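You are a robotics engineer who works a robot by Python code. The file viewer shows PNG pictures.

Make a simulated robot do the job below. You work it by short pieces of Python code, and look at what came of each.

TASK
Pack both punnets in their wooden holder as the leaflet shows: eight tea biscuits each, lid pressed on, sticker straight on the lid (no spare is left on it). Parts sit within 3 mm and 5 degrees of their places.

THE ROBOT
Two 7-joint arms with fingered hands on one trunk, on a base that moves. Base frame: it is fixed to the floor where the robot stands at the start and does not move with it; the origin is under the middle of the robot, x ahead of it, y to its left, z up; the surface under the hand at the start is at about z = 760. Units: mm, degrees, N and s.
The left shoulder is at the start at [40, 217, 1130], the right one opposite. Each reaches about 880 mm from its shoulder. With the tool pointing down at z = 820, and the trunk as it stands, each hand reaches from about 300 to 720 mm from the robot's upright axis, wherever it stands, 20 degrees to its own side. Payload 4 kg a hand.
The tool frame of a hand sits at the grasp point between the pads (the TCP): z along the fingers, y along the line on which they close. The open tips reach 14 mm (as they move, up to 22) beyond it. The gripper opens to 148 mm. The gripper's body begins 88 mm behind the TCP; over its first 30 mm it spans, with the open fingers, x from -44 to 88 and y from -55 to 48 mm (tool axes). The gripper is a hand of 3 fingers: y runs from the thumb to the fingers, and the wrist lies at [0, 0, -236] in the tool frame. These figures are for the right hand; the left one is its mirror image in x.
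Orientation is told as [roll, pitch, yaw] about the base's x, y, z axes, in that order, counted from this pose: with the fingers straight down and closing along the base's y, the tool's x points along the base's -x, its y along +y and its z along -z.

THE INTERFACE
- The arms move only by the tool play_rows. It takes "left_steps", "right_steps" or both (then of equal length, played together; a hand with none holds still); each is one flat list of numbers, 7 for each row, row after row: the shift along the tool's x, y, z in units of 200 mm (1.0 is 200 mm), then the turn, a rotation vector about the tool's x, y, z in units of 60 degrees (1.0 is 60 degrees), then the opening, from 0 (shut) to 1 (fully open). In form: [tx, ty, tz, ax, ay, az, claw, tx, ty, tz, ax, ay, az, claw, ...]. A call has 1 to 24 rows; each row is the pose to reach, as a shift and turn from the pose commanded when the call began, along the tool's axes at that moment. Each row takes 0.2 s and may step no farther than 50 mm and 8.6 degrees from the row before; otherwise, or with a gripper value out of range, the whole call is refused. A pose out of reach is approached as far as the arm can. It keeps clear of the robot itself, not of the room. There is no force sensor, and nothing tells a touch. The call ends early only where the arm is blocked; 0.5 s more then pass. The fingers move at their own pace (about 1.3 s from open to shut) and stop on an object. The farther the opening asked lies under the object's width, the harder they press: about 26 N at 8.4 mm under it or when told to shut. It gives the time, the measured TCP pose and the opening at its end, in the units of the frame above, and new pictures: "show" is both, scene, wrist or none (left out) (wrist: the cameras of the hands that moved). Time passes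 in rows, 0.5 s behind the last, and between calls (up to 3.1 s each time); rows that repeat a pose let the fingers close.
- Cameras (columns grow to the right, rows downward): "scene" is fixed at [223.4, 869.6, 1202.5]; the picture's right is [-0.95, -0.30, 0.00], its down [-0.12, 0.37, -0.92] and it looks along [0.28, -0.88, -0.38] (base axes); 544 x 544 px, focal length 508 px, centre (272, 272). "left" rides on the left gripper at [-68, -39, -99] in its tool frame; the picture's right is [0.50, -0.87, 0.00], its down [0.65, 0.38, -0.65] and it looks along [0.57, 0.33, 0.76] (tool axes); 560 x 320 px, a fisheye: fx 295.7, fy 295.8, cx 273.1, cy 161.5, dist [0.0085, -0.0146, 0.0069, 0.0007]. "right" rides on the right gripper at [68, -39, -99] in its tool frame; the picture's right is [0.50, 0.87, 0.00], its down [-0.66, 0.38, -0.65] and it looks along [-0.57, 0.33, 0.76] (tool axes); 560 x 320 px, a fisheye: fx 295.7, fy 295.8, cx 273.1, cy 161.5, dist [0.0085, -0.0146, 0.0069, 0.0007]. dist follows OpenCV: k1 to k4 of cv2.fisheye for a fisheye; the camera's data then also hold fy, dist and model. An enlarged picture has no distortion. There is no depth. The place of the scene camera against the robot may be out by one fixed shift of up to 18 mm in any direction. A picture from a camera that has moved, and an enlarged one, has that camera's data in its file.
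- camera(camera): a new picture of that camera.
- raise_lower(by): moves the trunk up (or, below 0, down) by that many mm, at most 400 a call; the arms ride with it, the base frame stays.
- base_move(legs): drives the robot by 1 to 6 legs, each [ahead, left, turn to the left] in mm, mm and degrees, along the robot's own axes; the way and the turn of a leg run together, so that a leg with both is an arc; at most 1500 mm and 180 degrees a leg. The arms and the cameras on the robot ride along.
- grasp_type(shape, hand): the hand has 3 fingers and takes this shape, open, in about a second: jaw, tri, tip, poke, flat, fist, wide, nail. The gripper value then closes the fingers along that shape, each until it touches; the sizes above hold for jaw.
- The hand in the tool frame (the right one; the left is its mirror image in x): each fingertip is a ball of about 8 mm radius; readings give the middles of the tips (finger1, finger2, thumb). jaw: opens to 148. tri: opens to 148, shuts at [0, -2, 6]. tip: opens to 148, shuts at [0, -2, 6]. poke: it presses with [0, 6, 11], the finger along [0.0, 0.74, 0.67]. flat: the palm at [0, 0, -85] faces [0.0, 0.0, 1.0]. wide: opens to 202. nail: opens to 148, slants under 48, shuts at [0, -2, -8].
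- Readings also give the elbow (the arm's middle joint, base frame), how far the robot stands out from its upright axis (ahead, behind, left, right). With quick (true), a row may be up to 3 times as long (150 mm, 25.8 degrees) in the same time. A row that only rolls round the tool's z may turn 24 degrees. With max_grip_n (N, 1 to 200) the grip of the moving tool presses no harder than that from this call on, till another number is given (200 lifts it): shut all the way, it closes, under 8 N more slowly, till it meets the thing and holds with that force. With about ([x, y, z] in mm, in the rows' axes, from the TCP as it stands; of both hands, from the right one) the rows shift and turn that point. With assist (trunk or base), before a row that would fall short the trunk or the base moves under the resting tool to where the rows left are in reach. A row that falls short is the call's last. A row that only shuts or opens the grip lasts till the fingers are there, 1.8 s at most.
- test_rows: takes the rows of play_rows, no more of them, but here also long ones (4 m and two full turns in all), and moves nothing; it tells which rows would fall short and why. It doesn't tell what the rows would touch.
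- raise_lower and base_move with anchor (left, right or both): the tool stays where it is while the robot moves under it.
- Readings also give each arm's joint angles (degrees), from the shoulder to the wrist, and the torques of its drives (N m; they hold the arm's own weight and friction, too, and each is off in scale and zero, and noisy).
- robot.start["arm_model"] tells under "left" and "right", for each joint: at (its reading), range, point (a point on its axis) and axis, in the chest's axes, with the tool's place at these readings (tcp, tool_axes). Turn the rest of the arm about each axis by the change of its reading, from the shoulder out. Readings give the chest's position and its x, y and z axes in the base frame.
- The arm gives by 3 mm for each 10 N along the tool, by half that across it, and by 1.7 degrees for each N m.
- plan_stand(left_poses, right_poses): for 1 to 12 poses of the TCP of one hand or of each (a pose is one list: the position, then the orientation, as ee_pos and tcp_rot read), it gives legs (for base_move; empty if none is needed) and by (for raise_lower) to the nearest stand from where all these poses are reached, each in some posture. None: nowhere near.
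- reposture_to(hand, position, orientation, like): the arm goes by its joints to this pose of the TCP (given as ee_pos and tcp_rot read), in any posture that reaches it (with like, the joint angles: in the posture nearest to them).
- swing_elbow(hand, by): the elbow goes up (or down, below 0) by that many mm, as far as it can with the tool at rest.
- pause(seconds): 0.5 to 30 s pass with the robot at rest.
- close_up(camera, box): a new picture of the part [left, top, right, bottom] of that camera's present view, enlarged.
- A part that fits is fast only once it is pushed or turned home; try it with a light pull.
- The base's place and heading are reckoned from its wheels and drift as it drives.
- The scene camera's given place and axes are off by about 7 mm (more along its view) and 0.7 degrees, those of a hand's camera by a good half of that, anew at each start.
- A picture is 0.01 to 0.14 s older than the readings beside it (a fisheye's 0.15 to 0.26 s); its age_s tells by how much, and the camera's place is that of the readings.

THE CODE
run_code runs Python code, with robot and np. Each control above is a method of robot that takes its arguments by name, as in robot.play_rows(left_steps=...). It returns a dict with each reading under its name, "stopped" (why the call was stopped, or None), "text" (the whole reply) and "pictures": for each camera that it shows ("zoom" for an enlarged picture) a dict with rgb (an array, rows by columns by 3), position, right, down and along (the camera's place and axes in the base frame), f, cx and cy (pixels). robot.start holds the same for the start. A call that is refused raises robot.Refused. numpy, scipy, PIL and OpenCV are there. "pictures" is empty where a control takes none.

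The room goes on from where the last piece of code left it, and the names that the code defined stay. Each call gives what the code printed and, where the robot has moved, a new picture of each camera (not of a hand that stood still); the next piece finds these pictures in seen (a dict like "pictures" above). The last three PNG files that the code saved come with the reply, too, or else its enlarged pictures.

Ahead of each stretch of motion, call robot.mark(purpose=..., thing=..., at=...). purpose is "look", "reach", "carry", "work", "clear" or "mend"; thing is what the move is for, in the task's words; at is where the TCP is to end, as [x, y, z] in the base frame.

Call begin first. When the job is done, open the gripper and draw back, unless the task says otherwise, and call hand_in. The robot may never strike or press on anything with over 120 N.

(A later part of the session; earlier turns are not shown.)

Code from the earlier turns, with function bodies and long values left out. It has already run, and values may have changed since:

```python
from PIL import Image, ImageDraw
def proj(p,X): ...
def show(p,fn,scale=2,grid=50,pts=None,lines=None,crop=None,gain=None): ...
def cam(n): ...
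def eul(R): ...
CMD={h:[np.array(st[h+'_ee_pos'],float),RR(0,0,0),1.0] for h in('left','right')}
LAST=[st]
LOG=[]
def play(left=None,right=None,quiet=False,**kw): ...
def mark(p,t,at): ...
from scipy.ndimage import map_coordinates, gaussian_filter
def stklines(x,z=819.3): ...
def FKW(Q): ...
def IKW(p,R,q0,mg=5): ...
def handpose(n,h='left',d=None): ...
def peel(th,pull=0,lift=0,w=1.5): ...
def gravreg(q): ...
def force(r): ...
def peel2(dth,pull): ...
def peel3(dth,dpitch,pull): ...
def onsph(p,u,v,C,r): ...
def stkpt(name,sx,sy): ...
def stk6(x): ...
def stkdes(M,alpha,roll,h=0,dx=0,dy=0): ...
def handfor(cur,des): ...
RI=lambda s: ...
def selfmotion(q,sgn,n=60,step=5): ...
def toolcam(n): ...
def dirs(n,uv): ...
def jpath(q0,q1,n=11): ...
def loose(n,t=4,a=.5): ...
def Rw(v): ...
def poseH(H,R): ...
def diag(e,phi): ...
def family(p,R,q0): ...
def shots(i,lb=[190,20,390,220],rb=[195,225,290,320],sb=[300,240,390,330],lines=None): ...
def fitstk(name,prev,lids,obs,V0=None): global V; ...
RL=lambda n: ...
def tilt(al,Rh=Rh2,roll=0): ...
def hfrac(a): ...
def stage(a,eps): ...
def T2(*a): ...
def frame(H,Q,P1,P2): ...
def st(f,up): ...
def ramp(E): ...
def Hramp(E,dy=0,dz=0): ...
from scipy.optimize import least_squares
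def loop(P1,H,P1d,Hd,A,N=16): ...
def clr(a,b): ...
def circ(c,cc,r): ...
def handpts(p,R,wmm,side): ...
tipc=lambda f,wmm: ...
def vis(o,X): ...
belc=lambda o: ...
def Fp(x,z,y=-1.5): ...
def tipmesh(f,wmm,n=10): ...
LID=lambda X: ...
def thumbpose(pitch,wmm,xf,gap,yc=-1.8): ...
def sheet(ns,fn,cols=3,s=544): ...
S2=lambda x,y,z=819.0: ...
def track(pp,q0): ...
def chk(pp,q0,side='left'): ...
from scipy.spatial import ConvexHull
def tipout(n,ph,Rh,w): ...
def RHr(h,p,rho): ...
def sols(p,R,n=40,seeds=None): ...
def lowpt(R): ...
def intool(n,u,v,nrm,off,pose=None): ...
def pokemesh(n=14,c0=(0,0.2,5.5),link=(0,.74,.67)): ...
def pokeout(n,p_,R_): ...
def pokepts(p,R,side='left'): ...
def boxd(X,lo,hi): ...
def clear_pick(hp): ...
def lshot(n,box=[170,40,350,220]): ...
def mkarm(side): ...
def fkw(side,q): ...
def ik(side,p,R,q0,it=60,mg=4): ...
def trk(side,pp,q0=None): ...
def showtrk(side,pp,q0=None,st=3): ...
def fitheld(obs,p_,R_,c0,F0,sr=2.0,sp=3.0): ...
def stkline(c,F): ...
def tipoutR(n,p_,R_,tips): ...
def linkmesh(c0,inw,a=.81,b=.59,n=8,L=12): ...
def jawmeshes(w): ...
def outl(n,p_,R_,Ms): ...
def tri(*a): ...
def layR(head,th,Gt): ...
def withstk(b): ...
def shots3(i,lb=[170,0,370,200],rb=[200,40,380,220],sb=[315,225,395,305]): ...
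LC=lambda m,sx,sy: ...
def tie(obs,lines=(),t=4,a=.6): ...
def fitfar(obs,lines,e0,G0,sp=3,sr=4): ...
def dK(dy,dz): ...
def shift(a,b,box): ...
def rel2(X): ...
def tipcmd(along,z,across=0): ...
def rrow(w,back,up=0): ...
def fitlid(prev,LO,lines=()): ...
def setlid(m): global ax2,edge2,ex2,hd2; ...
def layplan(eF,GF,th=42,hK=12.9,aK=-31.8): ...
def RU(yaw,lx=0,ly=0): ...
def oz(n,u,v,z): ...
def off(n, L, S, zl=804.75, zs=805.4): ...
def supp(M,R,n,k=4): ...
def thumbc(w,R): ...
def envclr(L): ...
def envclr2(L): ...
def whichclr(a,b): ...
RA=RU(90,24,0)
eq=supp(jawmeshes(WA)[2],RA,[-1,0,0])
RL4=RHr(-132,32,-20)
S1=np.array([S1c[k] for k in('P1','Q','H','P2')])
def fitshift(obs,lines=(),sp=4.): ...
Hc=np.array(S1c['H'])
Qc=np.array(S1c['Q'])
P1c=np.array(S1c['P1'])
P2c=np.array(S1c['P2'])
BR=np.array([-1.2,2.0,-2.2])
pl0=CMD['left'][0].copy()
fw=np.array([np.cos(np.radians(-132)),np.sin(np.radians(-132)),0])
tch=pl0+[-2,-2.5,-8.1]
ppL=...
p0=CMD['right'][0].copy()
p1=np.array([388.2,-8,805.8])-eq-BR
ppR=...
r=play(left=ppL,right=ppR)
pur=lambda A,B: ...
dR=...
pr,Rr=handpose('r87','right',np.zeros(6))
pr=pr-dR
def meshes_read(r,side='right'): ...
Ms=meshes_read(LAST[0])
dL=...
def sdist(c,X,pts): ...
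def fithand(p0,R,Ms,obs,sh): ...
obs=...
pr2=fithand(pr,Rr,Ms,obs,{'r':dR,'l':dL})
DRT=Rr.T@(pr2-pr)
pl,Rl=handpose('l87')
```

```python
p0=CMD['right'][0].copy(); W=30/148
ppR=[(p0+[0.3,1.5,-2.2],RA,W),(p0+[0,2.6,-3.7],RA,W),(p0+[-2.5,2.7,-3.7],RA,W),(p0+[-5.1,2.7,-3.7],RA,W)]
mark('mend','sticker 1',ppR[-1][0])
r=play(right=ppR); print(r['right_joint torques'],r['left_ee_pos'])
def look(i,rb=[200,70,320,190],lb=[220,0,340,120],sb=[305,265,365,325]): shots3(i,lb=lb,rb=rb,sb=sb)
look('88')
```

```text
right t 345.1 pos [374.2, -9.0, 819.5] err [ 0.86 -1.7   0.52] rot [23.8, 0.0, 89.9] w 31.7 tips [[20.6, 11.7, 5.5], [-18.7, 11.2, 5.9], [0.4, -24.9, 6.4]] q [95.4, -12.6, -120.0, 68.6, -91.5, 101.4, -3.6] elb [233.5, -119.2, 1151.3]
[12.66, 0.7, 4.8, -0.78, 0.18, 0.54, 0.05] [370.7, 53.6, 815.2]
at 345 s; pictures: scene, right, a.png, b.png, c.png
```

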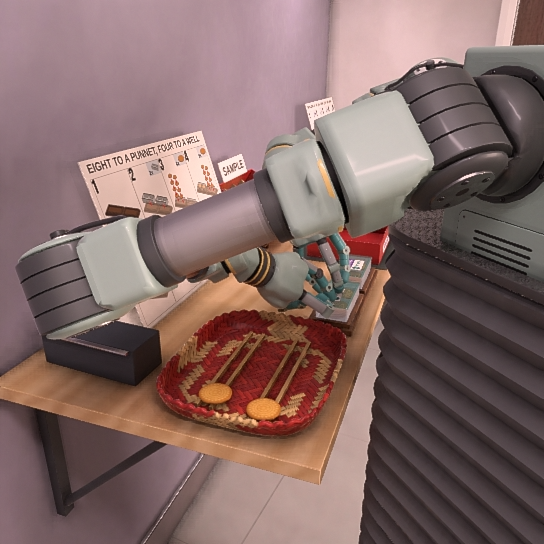

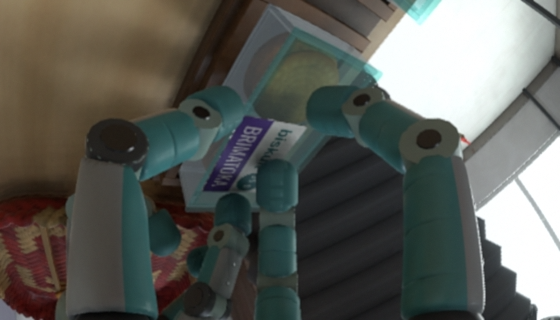

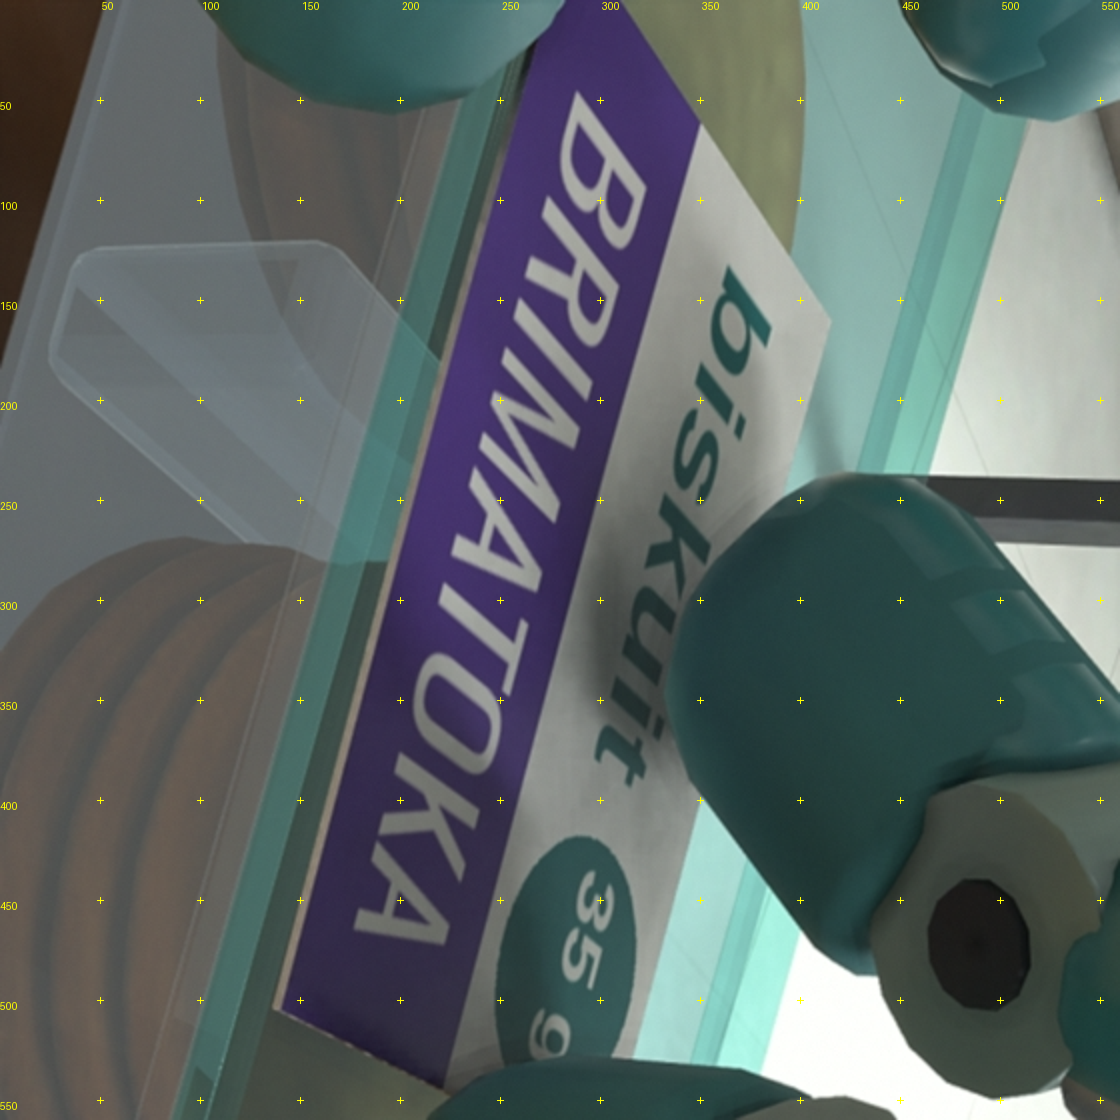

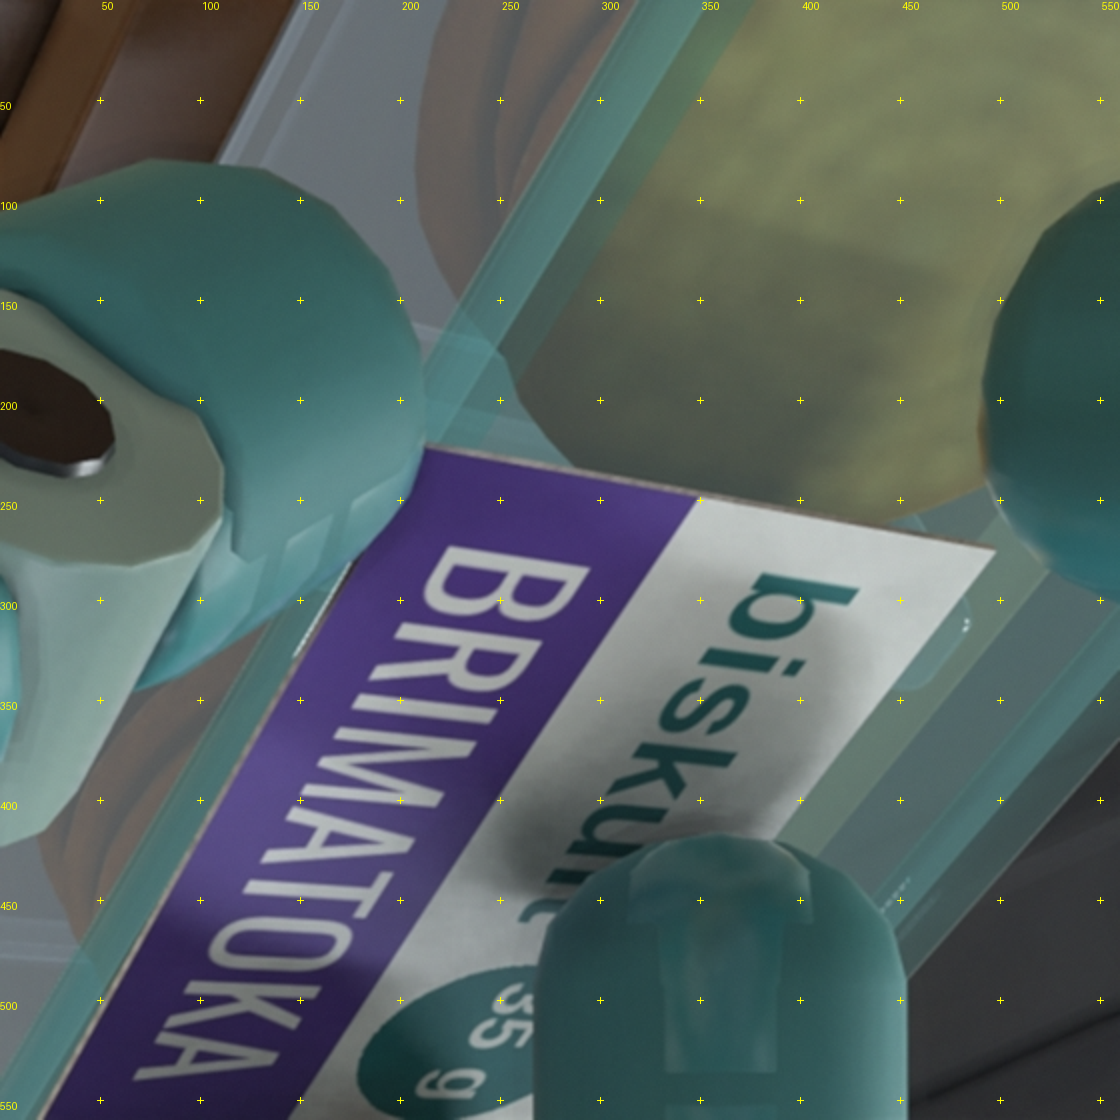

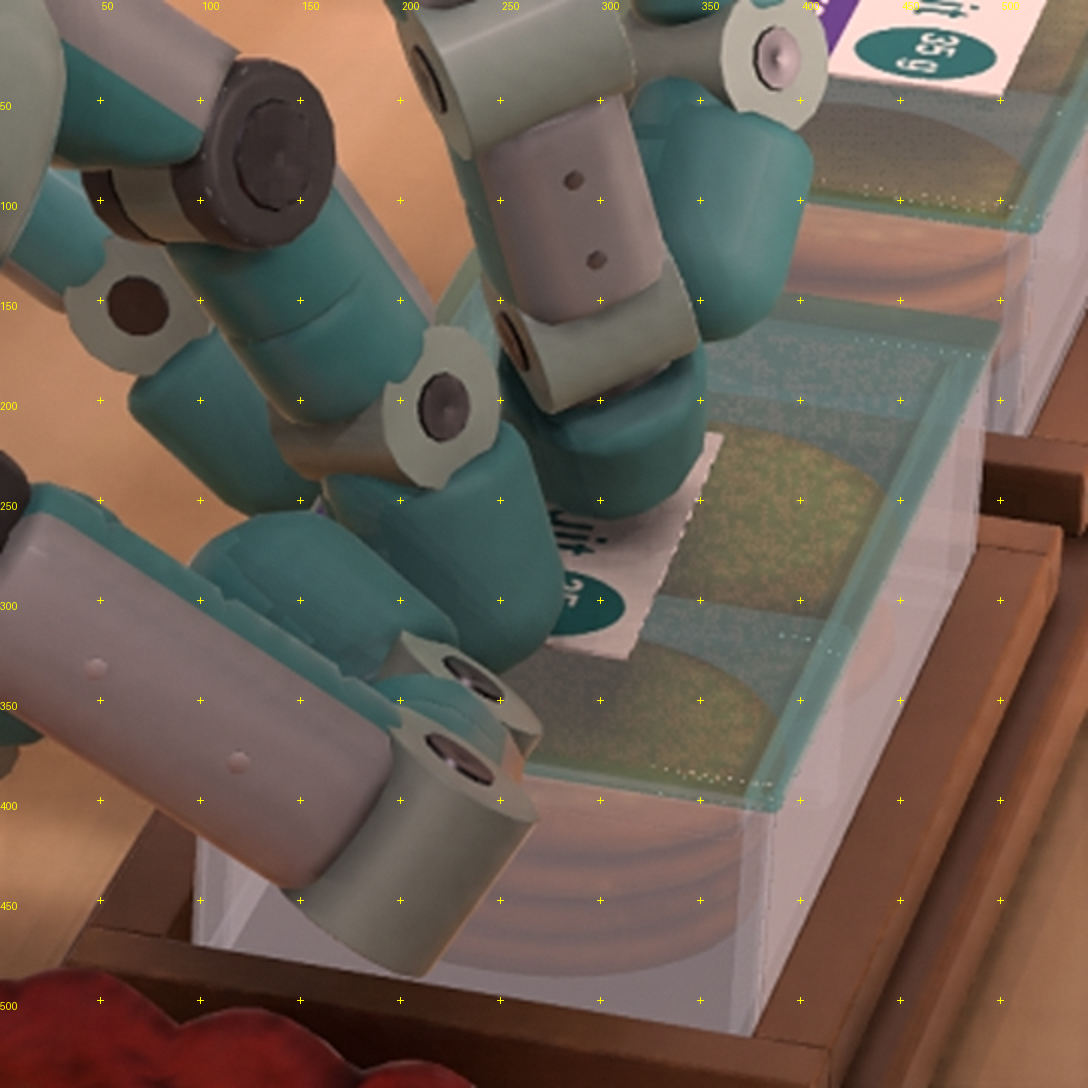

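```python
pE=CMD['right'][0].copy()-[6.5,0,-0.5]   # command at which the ball's middle would lie on the lid's edge
def hug(x,z,y=0): return (pE+[x,y,z],RA,W)
ppR=[hug(6.6,1.0),hug(6.7,2.6),hug(6.3,4.0),hug(5.6,5.2),hug(4.7,6.2)]
mark('mend','sticker 1',ppR[-1][0])
r=play(right=ppR); print(r['right_joint torques'],r['left_ee_pos'])
look('89')
```

```text
right t 346.8 pos [372.2, -8.9, 824.9] err [ 0.66 -1.6  -0.78] rot [23.8, -0.1, 89.9] w 30.4 tips [[20.6, 11.7, 5.5], [-18.7, 11.2, 5.9], [-0.5, -20.7, 4.6]] q [96.2, -12.2, -119.5, 69.5, -91.3, 101.6, -3.3] elb [232.8, -120.1, 1153.1]
[12.07, 1.3, 4.6, -1.22, 0.26, 0.76, -0.04] [370.8, 53.5, 815.6]
at 347 s; pictures: scene, right, a.png, b.png, c.png
```

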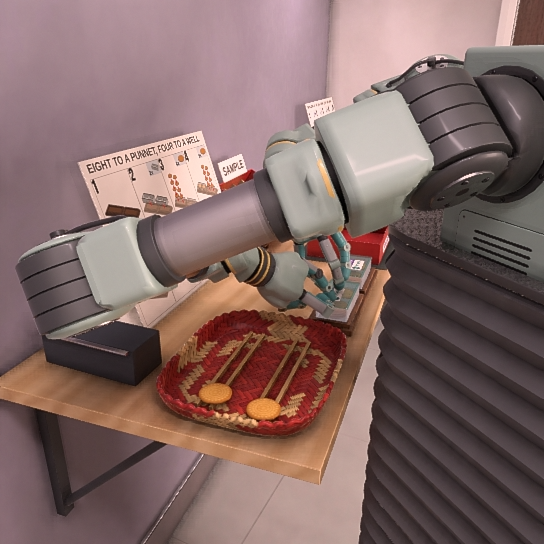

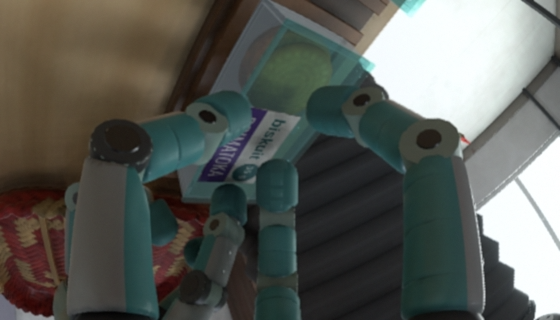

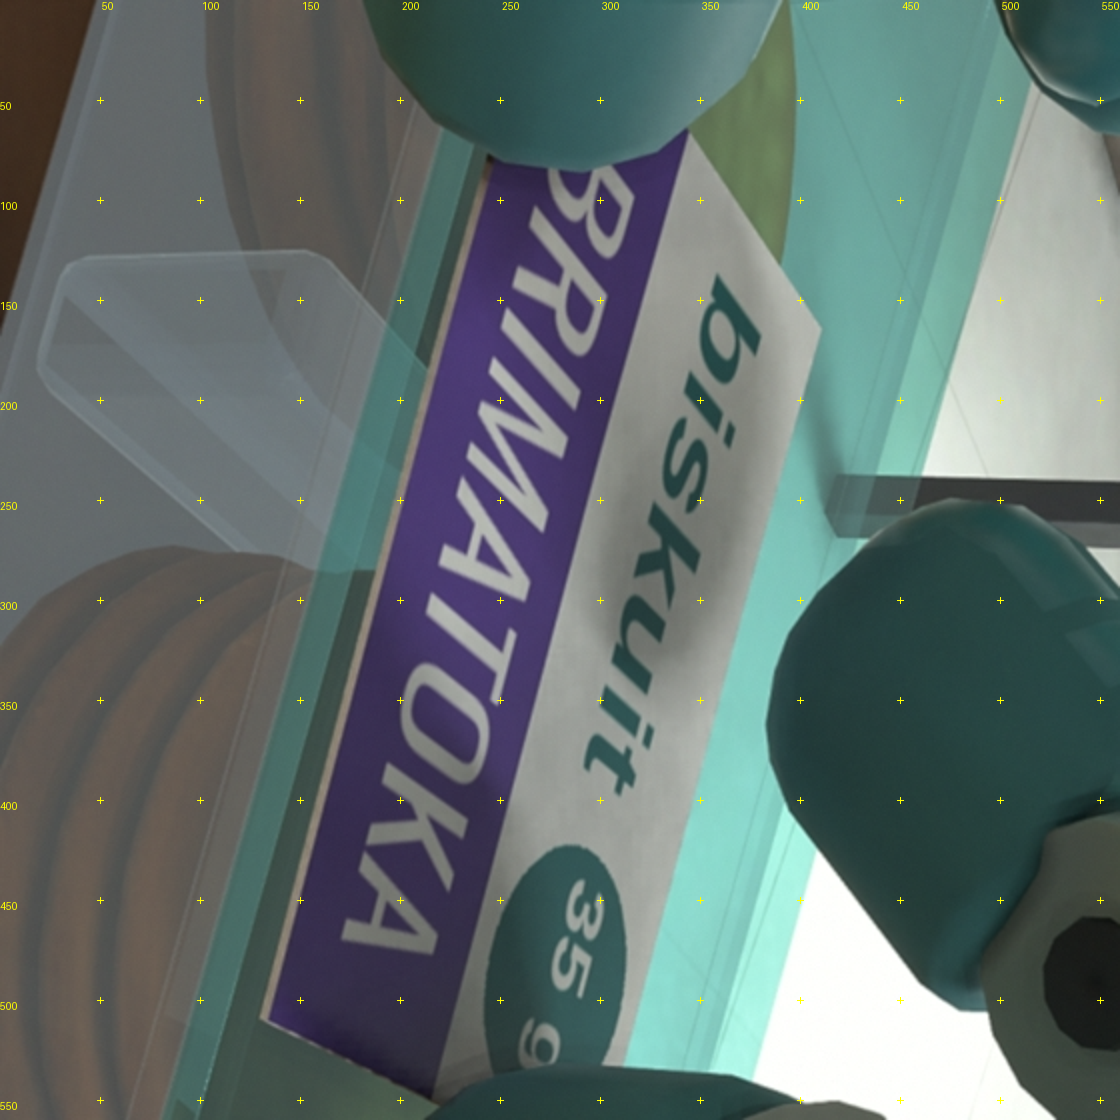

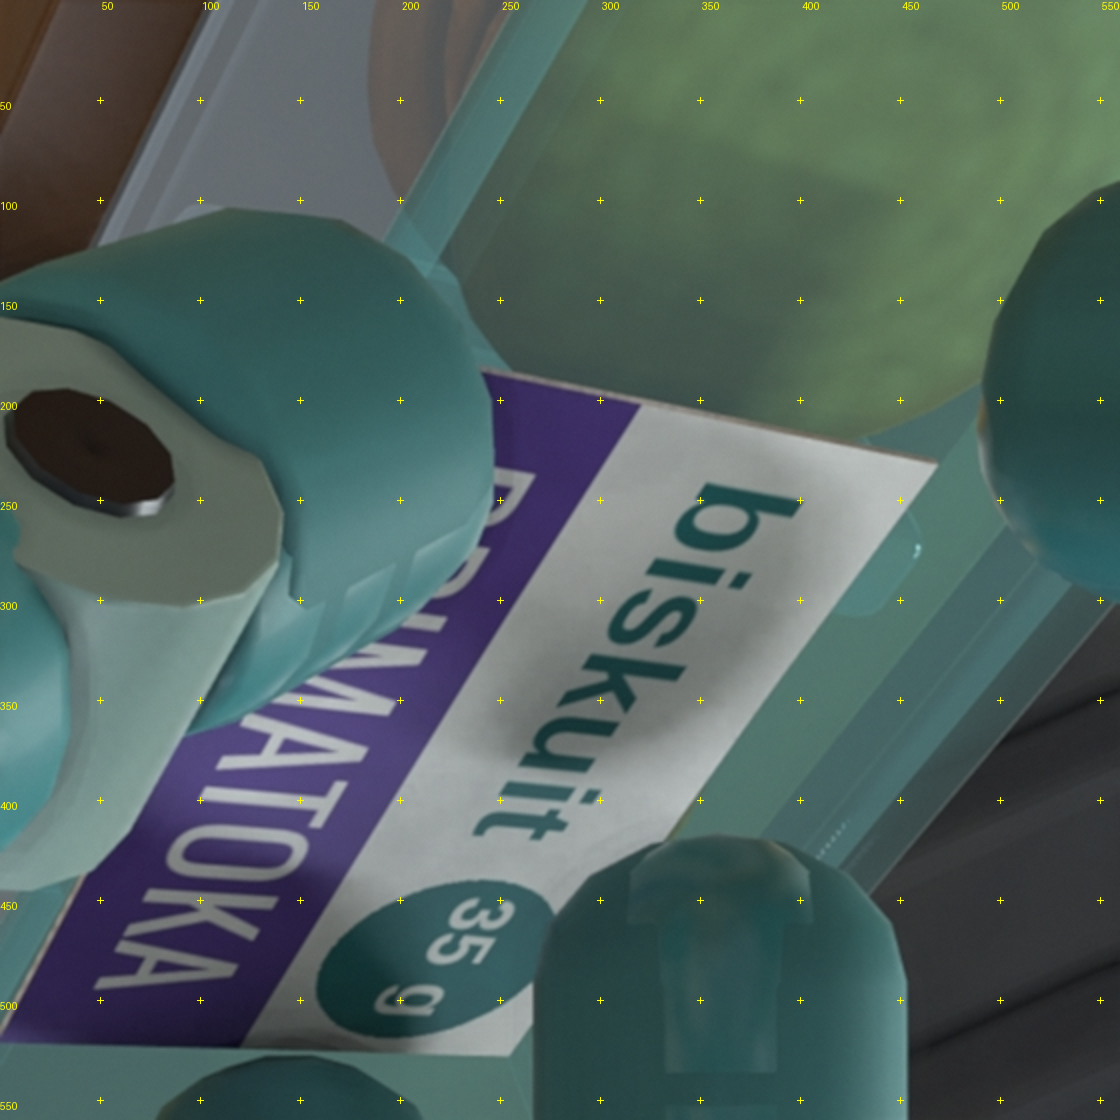

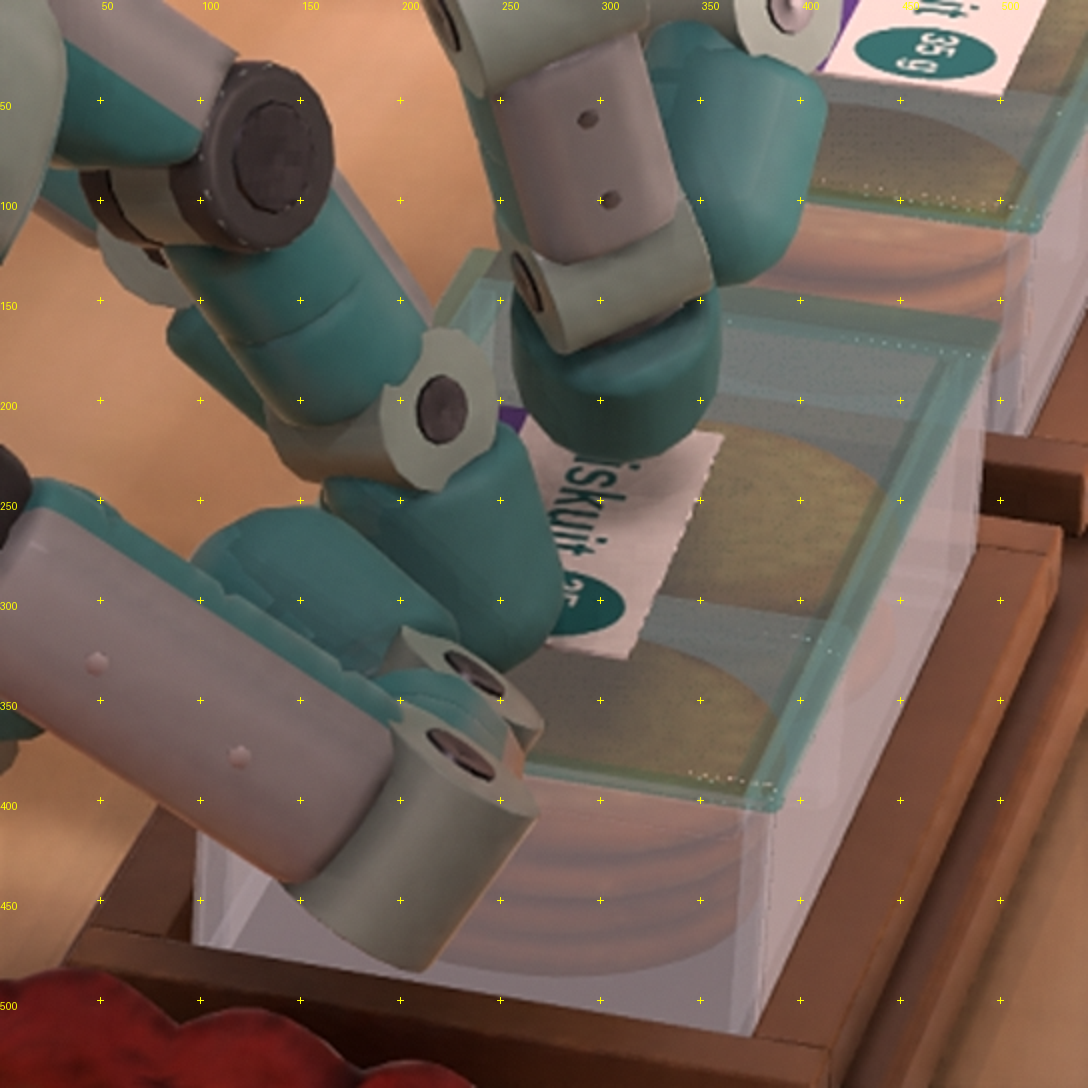

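```python
def rect(n,sh,xs=(376,394),ys=(-14,46),z=805.5,s=18):
    c=cam(n); X,Y=np.meshgrid(np.arange(xs[1],xs[0],-1/s),np.arange(ys[0],ys[1],1/s))
    q=proj(c,np.c_[X.ravel(),Y.ravel(),np.full(X.size,z)]+sh)
    return np.stack([map_coordinates(c['rgb'][...,k].astype(float),[q[:,1]-.5,q[:,0]-.5],order=1) for k in range(3)],1).reshape(X.shape+(3,))
d85=fitshift([('l85',Qc,314,877),('l85',pur(Qc,P1c),466,953)],[('l85',P1c,P2c,632,990),('l85',P1c,P2c,800,380)])
d88=fitshift([('l88',Qc,281,1009),('l88',P2c,831,322),('l88',pur(Hc,P2c),702,123),('l88',pur(Qc,P1c),441,1087)])
d89=fitshift([('l89',Qc,268,1019),('l89',P2c,821,328),('l89',pur(Hc,P2c),689,131),('l89',pur(Qc,P1c),432,1096)])
ims=[np.clip(rect(n,d)*1.5,0,255).astype(np.uint8) for n,d in[('l85',d85),('l87',dL),('l88',d88),('l89',d89)]]
im=Image.fromarray(np.concatenate(ims,1)); d=ImageDraw.Draw(im)
for k in range(4):
    u=k*324+(394-384.5)*18
    for v in range(0,1080,90): d.line([u,v,u,v+6],fill=(255,255,0))
im.save('a.png')
for r_,c in LOG[-15:]: print(r_['t'],'L',c['left'][0].round(1),np.round(np.array(r_['left_ee_pos'])-c['left'][0],1),'R',c['right'][0].round(1),round(c['right'][2]*148,1),np.round(np.array(r_['right_ee_pos'])-c['right'][0],1),r_['right_joint torques'])
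```

```text
shift [ 1.21 -3.49 -0.24] res mm [ 0.02 -0.12  0.02  0.15 -0.04  0.09]
shift [ 0.99 -2.51  0.59] res mm [ 0.11 -0.07 -0.09 -0.   -0.2  -0.09  0.21  0.19]
shift [ 1.36 -2.04  0.71] res mm [ 0.11 -0.1  -0.08  0.07 -0.1  -0.11  0.08  0.16]
313.7 L [364.9 -81.9 851. ] [ 0.5 -1.2  0.5] R [ 355.6 -152.6  829.7] 2.5 [-1.2 -2.8 -0.7] [14.82, 0.24, 6.14, -0.86, 0.38, 0.26, 0.09]
315.8 L [ 361.8 -119.8  815.2] [0.6 0.6 2.7] R [ 354.7 -152.6  829.7] 2.5 [-0.2 -2.   1.4] [14.86, -0.65, 5.85, -1.74, 0.3, 0.39, -0.07]
318.4 L [ 361.8 -119.8  813.2] [-0.9 -2.3  5.4] R [ 353.8 -174.2  837.4] 17.0 [-1.3 -2.8  0.4] [14.68, -0.75, 5.54, -0.99, 0.34, 0.3, 0.04]
321.5 L [364.9 -81.9 851. ] [ 1.1 -0.3  0.3] R [ 355.  -144.1  849.8] 2.5 [-0.5 -1.7  0. ] [14.94, 0.1, 6.24, -1.17, 0.38, 0.21, 0.08]
323.0 L [364.9 -81.9 851. ] [ 1.  -0.4  0.2] R [ 355.  -152.5  832.1] 2.5 [-2.6 -1.7 -0.4] [14.19, -0.54, 5.89, -1.09, 0.33, 0.33, 0.01]
324.4 L [ 362.6 -110.   830.3] [-0.8  0.4 -1.4] R [ 356.1 -154.8  832.1] 2.5 [-1.5 -1.1 -0.7] [14.18, -0.12, 6.38, -1.34, 0.25, 0.26, 0.02]
325.9 L [ 362.4 -117.   814.3] [-0.6 -0.2  3.9] R [ 356.1 -154.8  832.1] 2.5 [-1.7 -0.7 -0.6] [14.7, -0.99, 6.38, -1.39, 0.38, 0.35, -0.04]
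328.0 L [ 362.4 -117.   814.3] [ 0.2 -0.   4.2] R [ 355.2 -148.6  837.1] 29.0 [-1.5 -3.1 -0.8] [14.22, -1.16, 6.21, -0.44, 0.37, 0.19, 0.08]
329.4 L [ 362.4 -117.   814.3] [ 0.2 -1.6  4.8] R [ 354.7 -170.6  841.1] 29.0 [-2.4 -0.8 -1.2] [14.41, -0.89, 5.77, -1.26, 0.26, 0.37, -0.03]
335.3 L [ 355.9 -143.2  814.5] [-1.2  1.1  4.6] R [ 322. -225.  900.] 44.0 [-0.8 -1.2 -0.5] [13.72, -1.34, 6.58, -1.94, 0.11, 0.06, 0.02]
337.3 L [ 364.7 -103.7  846.5] [0.9 0.5 1.5] R [ 322. -225.  900.] 44.0 [-1.4 -3.  -1.1] [14.01, -1.6, 6.59, -1.58, 0.09, 0.06, 0.06]
342.1 L [373.6  56.6 824.1] [-1.   0.7  0.3] R [380.4  -7.5 832.2] 0.2 [ 0.9 -1.9 -0.2] [13.23, 0.68, 5.38, -2.08, -0.01, 0.16, 0.03]
343.7 L [369.7  52.1 808. ] [1.2 2.7 7.2] R [378.4 -10.  822.7] 30.0 [-1.8 -2.2 -0.7] [12.51, 0.15, 5.16, -2.7, 0.02, 0.24, -0.05]
345.1 L [369.7  52.1 808. ] [1.  1.5 7.2] R [373.3  -7.3 819. ] 30.0 [ 0.9 -1.7  0.5] [12.66, 0.7, 4.8, -0.78, 0.18, 0.54, 0.05]
346.8 L [369.7  52.1 808. ] [1.1 1.4 7.6] R [371.5  -7.3 825.7] 30.0 [ 0.7 -1.6 -0.8] [12.07, 1.3, 4.6, -1.22, 0.26, 0.76, -0.04]
at 347 s; pictures: a.png
```

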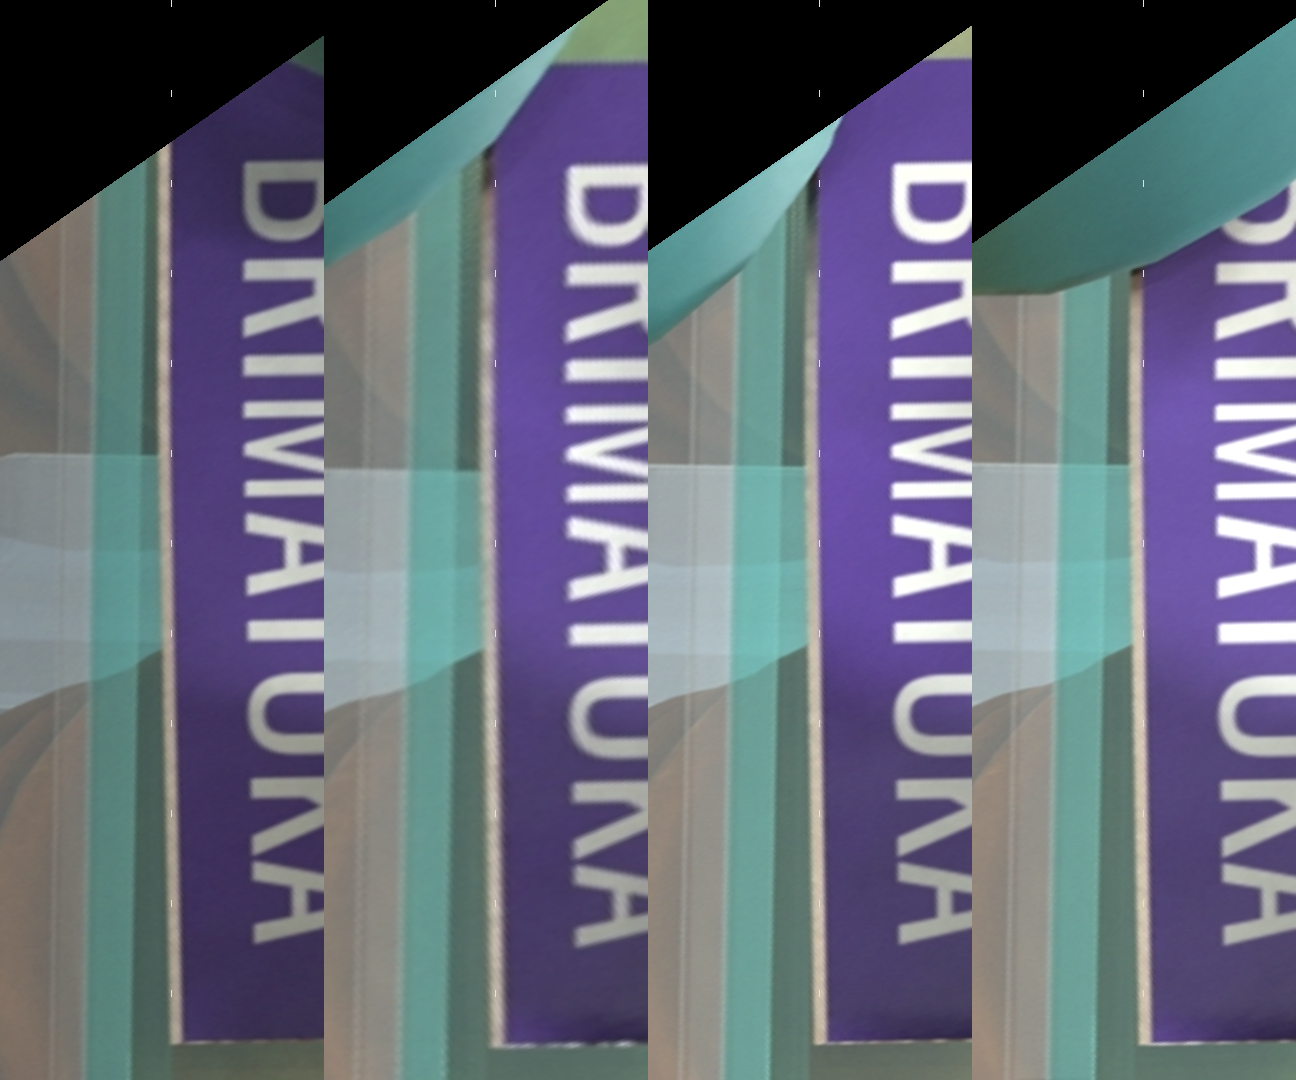

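```python
def JT(side,r,tip):
    x,Rx,P_,A_=fkw(side,np.array(r[side+'_joint angles'])); c=x+Rx@np.array(tip)
    return np.cross(A_,c-P_)/1000
def Fest(side,r0,r1,tip=(0,0,10)):
    J=JT(side,r1,tip); d=np.array(r1[side+'_joint torques'])-np.array(r0[side+'_joint torques']); w=1/np.array([1,1,.6,.6,.15,.15,.1])
    F=np.linalg.lstsq(J*w[:,None],-d*w,rcond=None)[0]; return F.round(1),d.round(2),(-J@F).round(2)
print('left press',Fest('left',LOG[-4][0],LOG[-3][0],(0,6,11)))
print('right 88',Fest('right',LOG[-3][0],LOG[-2][0],(0,-15,8)))
print('right 89',Fest('right',LOG[-3][0],LOG[-1][0],(0,-15,10)))
print(JT('left',LOG[-3][0],(0,6,11)).round(3)); print(JT('right',LOG[-1][0],(0,-15,10)).round(3))
for r_,c in LOG[-4:]: print(r_['left_joint torques'],r_['right_joint torques'])
```

```text
left press (array([ 1.4,  7.3, 17.3]), array([-6.67, -1.12, -3.25, -3.68, -1.81,  0.12,  0.01]), array([-4.34, -0.94, -4.33, -3.94, -1.74,  0.1 , -0.05]))
right 88 (array([2.1, 0. , 0.7]), array([ 0.15,  0.55, -0.36,  1.92,  0.16,  0.3 ,  0.1 ]), array([-0.76,  0.08, -0.51,  0.57,  0.19,  0.36,  0.  ]))
right 89 (array([3. , 0.3, 0.4]), array([-0.44,  1.15, -0.56,  1.48,  0.24,  0.52,  0.01]), array([-0.8 ,  0.23, -0.72,  0.74,  0.24,  0.56,  0.  ]))
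[[ 0.24 -0.23  0.33]
 [ 0.38  0.27 -0.09]
 [ 0.24 -0.23  0.33]
 [-0.41  0.06  0.23]
 [-0.11  0.01  0.11]
 [-0.12  0.17 -0.07]
 [-0.01  0.    0.  ]]
[[ 0.23 -0.22  0.38]
 [-0.04 -0.44  0.04]
 [ 0.18  0.32  0.19]
 [-0.26  0.19 -0.05]
 [-0.11  0.21  0.04]
 [-0.2   0.01  0.07]
 [-0.   -0.01  0.  ]]
[13.61, 5.14, 3.99, 2.57, 0.34, -0.18, -0.02] [13.23, 0.68, 5.38, -2.08, -0.01, 0.16, 0.03]
[6.94, 4.02, 0.74, -1.11, -1.47, -0.06, -0.01] [12.51, 0.15, 5.16, -2.7, 0.02, 0.24, -0.05]
[5.96, 4.46, -0.07, -1.11, -1.7, 0.17, 0.01] [12.66, 0.7, 4.8, -0.78, 0.18, 0.54, 0.05]
[5.8, 4.57, -0.15, -1.18, -1.59, 0.38, -0.02] [12.07, 1.3, 4.6, -1.22, 0.26, 0.76, -0.04]
at 347 s; pictures: none, as the robot has not moved
```

```python
ball=lambda x,z,y=-8.5:np.array([384.5+x,y,804.5+z])-(eq+[10,0,0])
for hold_ in([376.5,33,805.4],[376.5,36,805.4]):
  for h,p,rho in[(-132,32,-20),(-135,35,-22),(-140,35,-25)]:
    R=RHr(h,p,rho); L=pokepts(np.array(hold_)-lowpt(R)-[0,0,3],R)
    print(hold_,h,p,rho,'env',round(envclr2(L[4:]),1),[tuple(int(v) for v in whichclr(L,handpts(ball(*b_),RA,30,'right'))) for b_ in[(14,0),(10,0),(2,0),(-4,13),(2,10)]],[tuple(int(v) for v in whichclr(L,handpts(np.array(pp_,float),RR_,w,'right'))) for pp_,RR_,w in[([370,-2,822],RU(90,5,0),7),([370,3,832],RU(90,5,8),7)]])
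print(pE, CMD)
```

```text
[376.5, 33, 805.4] -132 32 -20 env 7.4 [(2, 2, 26), (5, 2, 26), (12, 1, 25), (21, 2, 25), (15, 2, 25)] [(7, 1, 26), (6, 2, 25)]
[376.5, 33, 805.4] -135 35 -22 env 11.0 [(1, 2, 26), (5, 2, 26), (12, 1, 25), (20, 2, 25), (14, 2, 25)] [(6, 2, 26), (5, 2, 25)]
[376.5, 33, 805.4] -140 35 -25 env 13.2 [(2, 2, 26), (5, 2, 26), (12, 1, 25), (21, 2, 25), (15, 2, 25)] [(7, 2, 26), (6, 2, 25)]
[376.5, 36, 805.4] -132 32 -20 env 6.7 [(3, 3, 27), (7, 2, 26), (13, 2, 26), (22, 2, 25), (16, 3, 26)] [(8, 1, 26), (8, 2, 25)]
[376.5, 36, 805.4] -135 35 -22 env 10.5 [(3, 3, 27), (6, 2, 26), (13, 2, 26), (22, 2, 25), (16, 3, 26)] [(8, 2, 26), (7, 2, 25)]
[376.5, 36, 805.4] -140 35 -25 env 13.0 [(3, 3, 27), (7, 2, 26), (13, 2, 26), (22, 2, 25), (16, 3, 26)] [(8, 2, 26), (7, 2, 25)]
[366.84  -7.3  819.48] {'left': [array([369.75,  52.1 , 807.95]), array([[-0.82,  0.08, -0.57],
       [ 0.49,  0.6 , -0.63],
       [ 0.29, -0.8 , -0.53]]), 0], 'right': [array([371.54,  -7.3 , 825.68]), array([[-0.  , -0.91, -0.41],
       [-1.  ,  0.  ,  0.  ],
       [ 0.  ,  0.41, -0.91]]), 0.20270270270270271]}
at 347 s; pictures: none, as the robot has not moved
```

```python
pl0=CMD['left'][0].copy(); t1=np.array([371.6,54.1,816.0]); t2=t1+[9.0,-14.5,1.0]
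ppL=[(t1+[0,0,-2],RL4,0),(t1+[2,-2,4],RL4,0),(t2+[-2,3,5],RL4,0),(t2+[0,0,2],RL4,0),(t2+[-.3,-.7,-3],RL4,0),(t2+[-1,-2.4,-9],RL4,0),(t2+[-2,-4.5,-15],RL4,0)]
def hug(x,z,y=0,w=30): return (pE+[x,y,z],RA,w/148)
ppR=[hug(9,8,-1,35),hug(11.5,5,-1.5,35),hug(12.5,2,-1.5,30),hug(12.3,0.2,-1,30),hug(12,0,-1),hug(11.5,0,-1),hug(10,0,-1),hug(5,0,-1),hug(-1,0,-1),hug(-4,0,-1)]
mark('mend','sticker 1',ppR[-1][0])
r=play(left=ppL,right=ppR)
print('left F',Fest('left',LOG[-5][0],r,(0,6,11)),'right F',Fest('right',LOG[-4][0],r,(0,-15,8)))
look('90')
```

```text
left t 349.4 pos [379.7, 36.1, 812.0] err [ 1.1  1.  10. ] rot [-57.6, 16.7, -31.6] w 0.0 tips [[-17.0, 9.0, -32.8], [16.1, 9.3, -32.6], [-0.2, -7.8, 9.3]] q [45.4, 57.7, -71.1, 115.7, -83.1, 43.5, -50.2] elb [533.0, 458.5, 983.0]
right t 349.4 pos [367.5, -12.3, 818.5] err [ 4.66 -4.   -0.98] rot [23.3, -0.1, 90.1] w 32.5 tips [[20.6, 11.7, 5.5], [-19.9, 12.4, 6.0], [0.1, -30.6, 8.0]] q [95.8, -10.9, -119.4, 72.1, -92.0, 99.8, -1.2] elb [230.5, -124.7, 1150.3]
left F (array([-1.2,  3.2, 19.4]), array([-7.17,  0.89, -4.32, -4.49, -2.49,  0.58,  0.12]), array([-5.64,  1.44, -5.56, -5.18, -2.29,  0.52, -0.05])) right F (array([ 8.9,  0.4, -0.1]), array([-1.2 ,  1.48, -1.67,  3.44,  0.91,  1.7 ,  0.08]), array([-1.99,  0.55, -1.78,  2.24,  0.92,  1.77,  0.01]))
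at 349 s; pictures: scene, right, left, a.png, b.png, c.png
```

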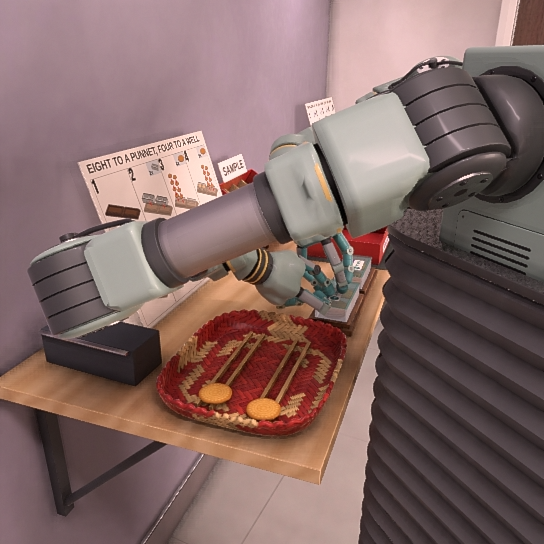

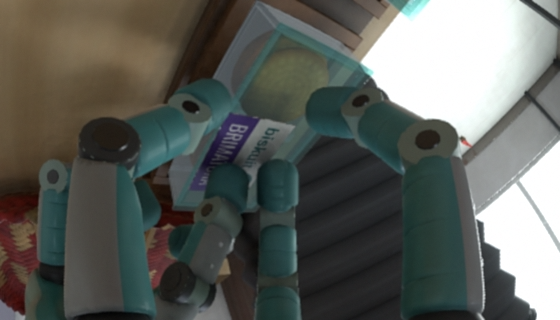

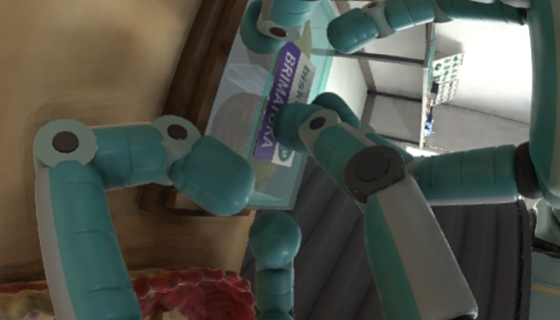

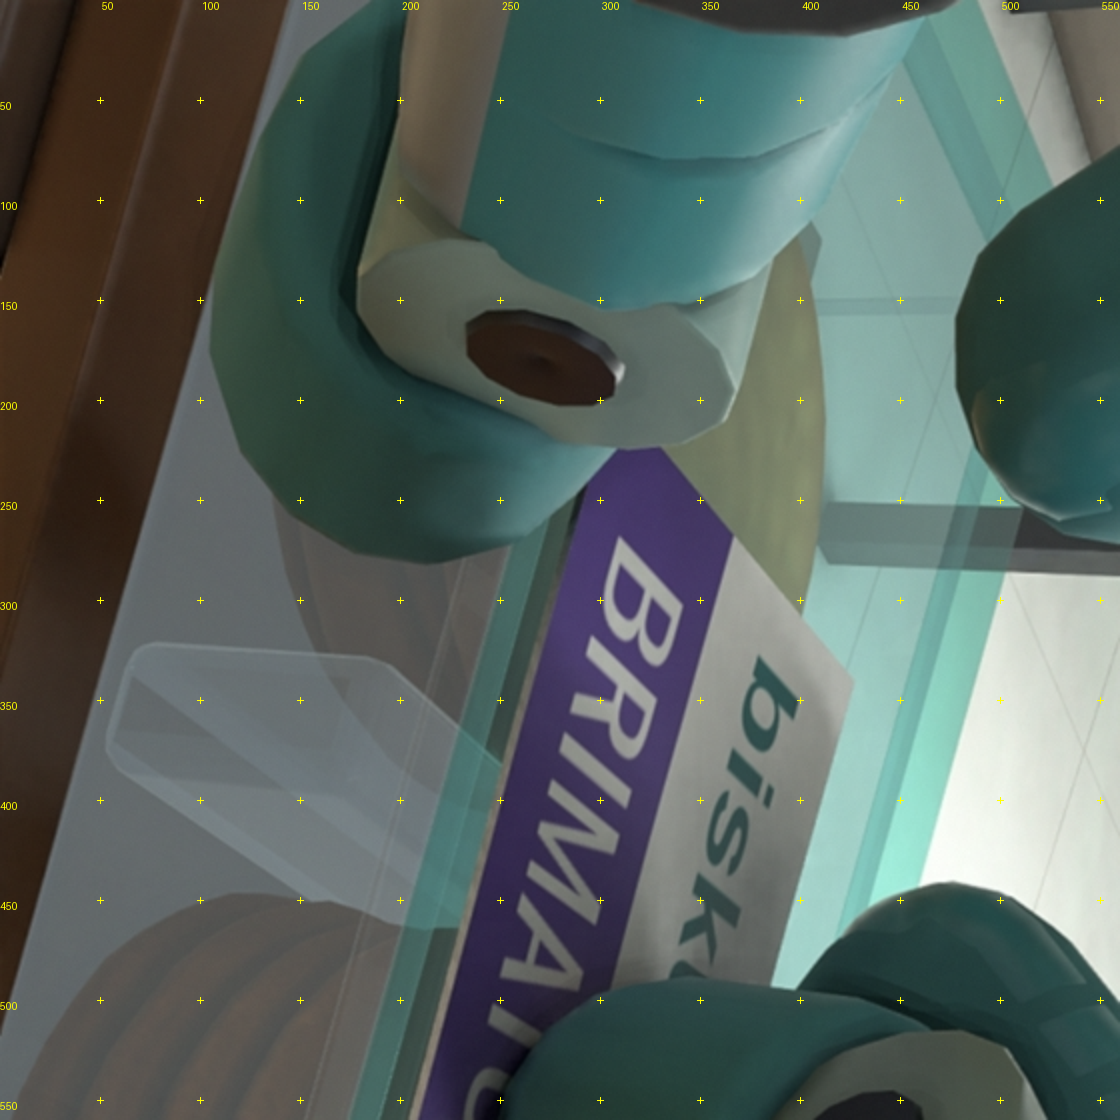

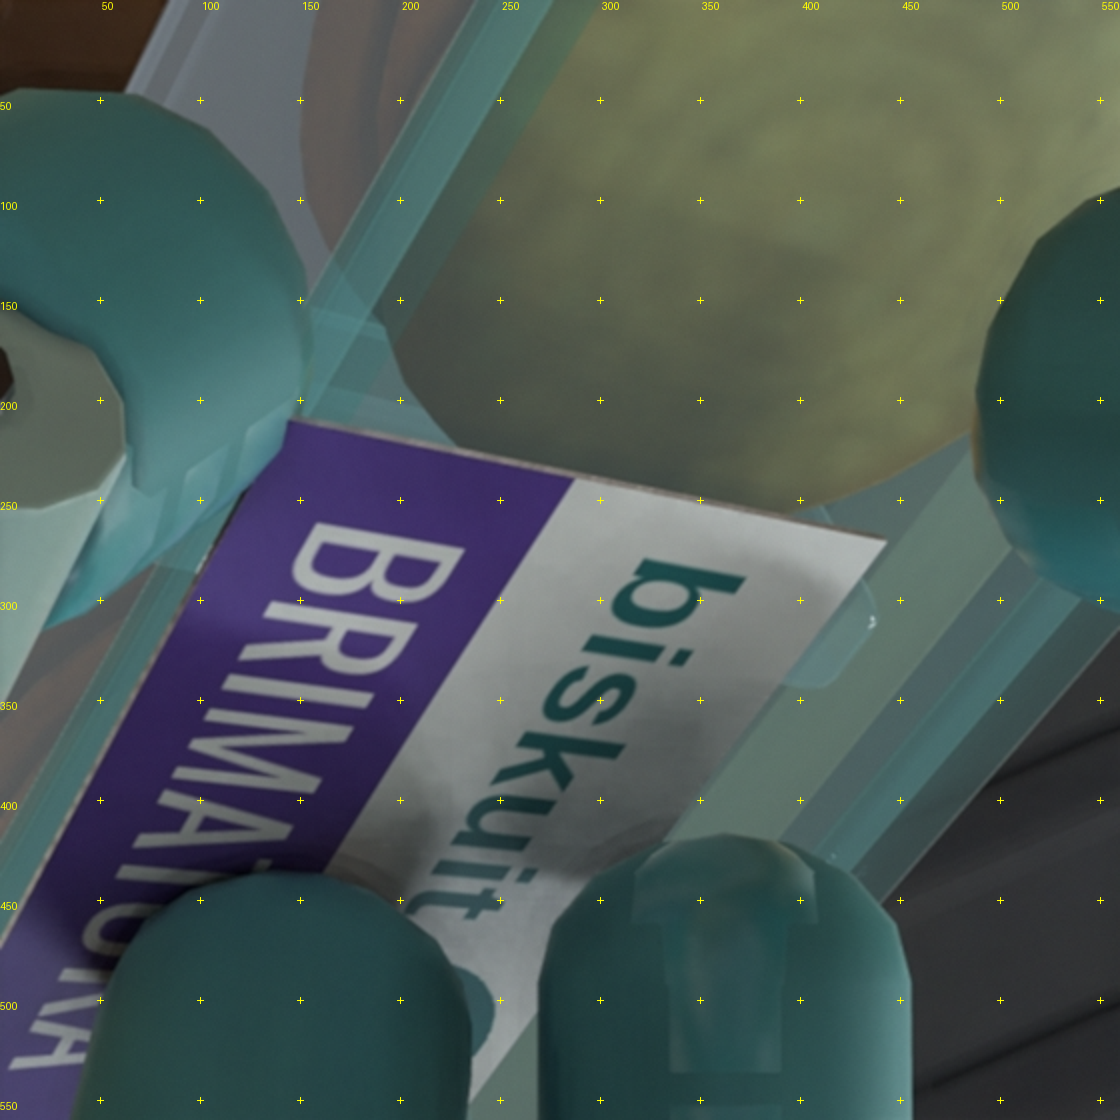

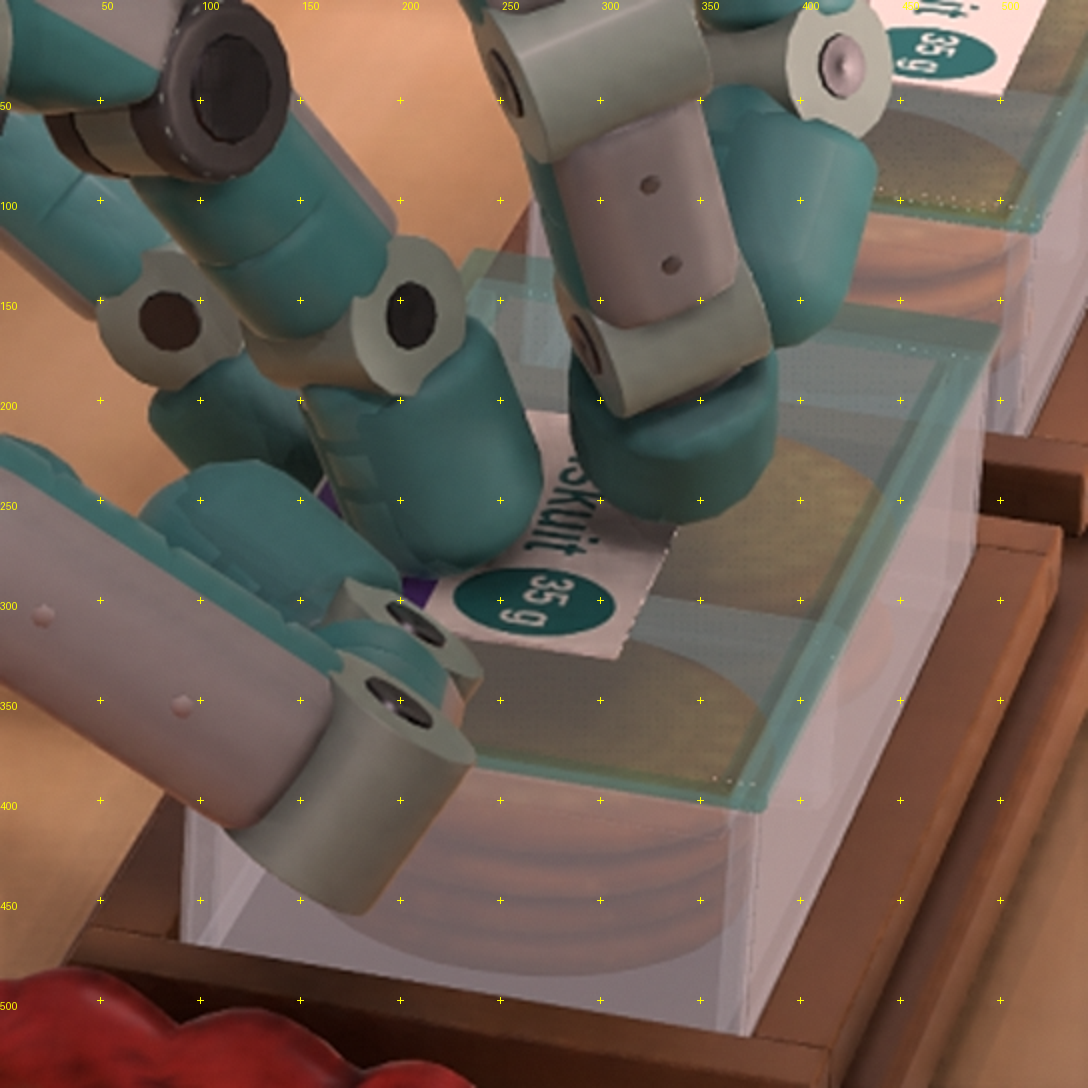

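```python
ppR=[hug(-8,8,0.5),hug(-8,17,1.5),hug(-6,17,2),hug(-2,14,2.5),hug(-1,13.5,2.5)]
mark('mend','sticker 1',ppR[-1][0])
r=play(right=ppR)
print('left F',Fest('left',LOG[-6][0],r,(0,6,11))[0],r['left_fingertips'][2],'right F',Fest('right',LOG[-5][0],r,(0,-15,8))[0])
look('91',lb=[230,0,370,140])
```

```text
right t 351.7 pos [366.1, -7.3, 832.6] err [ 0.26 -2.5  -0.38] rot [23.9, 0.0, 90.0] w 30.5 tips [[20.6, 11.7, 5.5], [-19.9, 12.4, 6.0], [0.3, -23.2, 5.6]] q [97.1, -11.8, -119.0, 71.5, -91.0, 101.7, -2.2] elb [232.6, -117.4, 1160.0]
left F [-2.7 -2.7 24.5] [0.0, -2.5, 6.9] right F [-0.1 -0.2 -0.7]
at 352 s; pictures: scene, right, left, a.png, b.png, c.png
```

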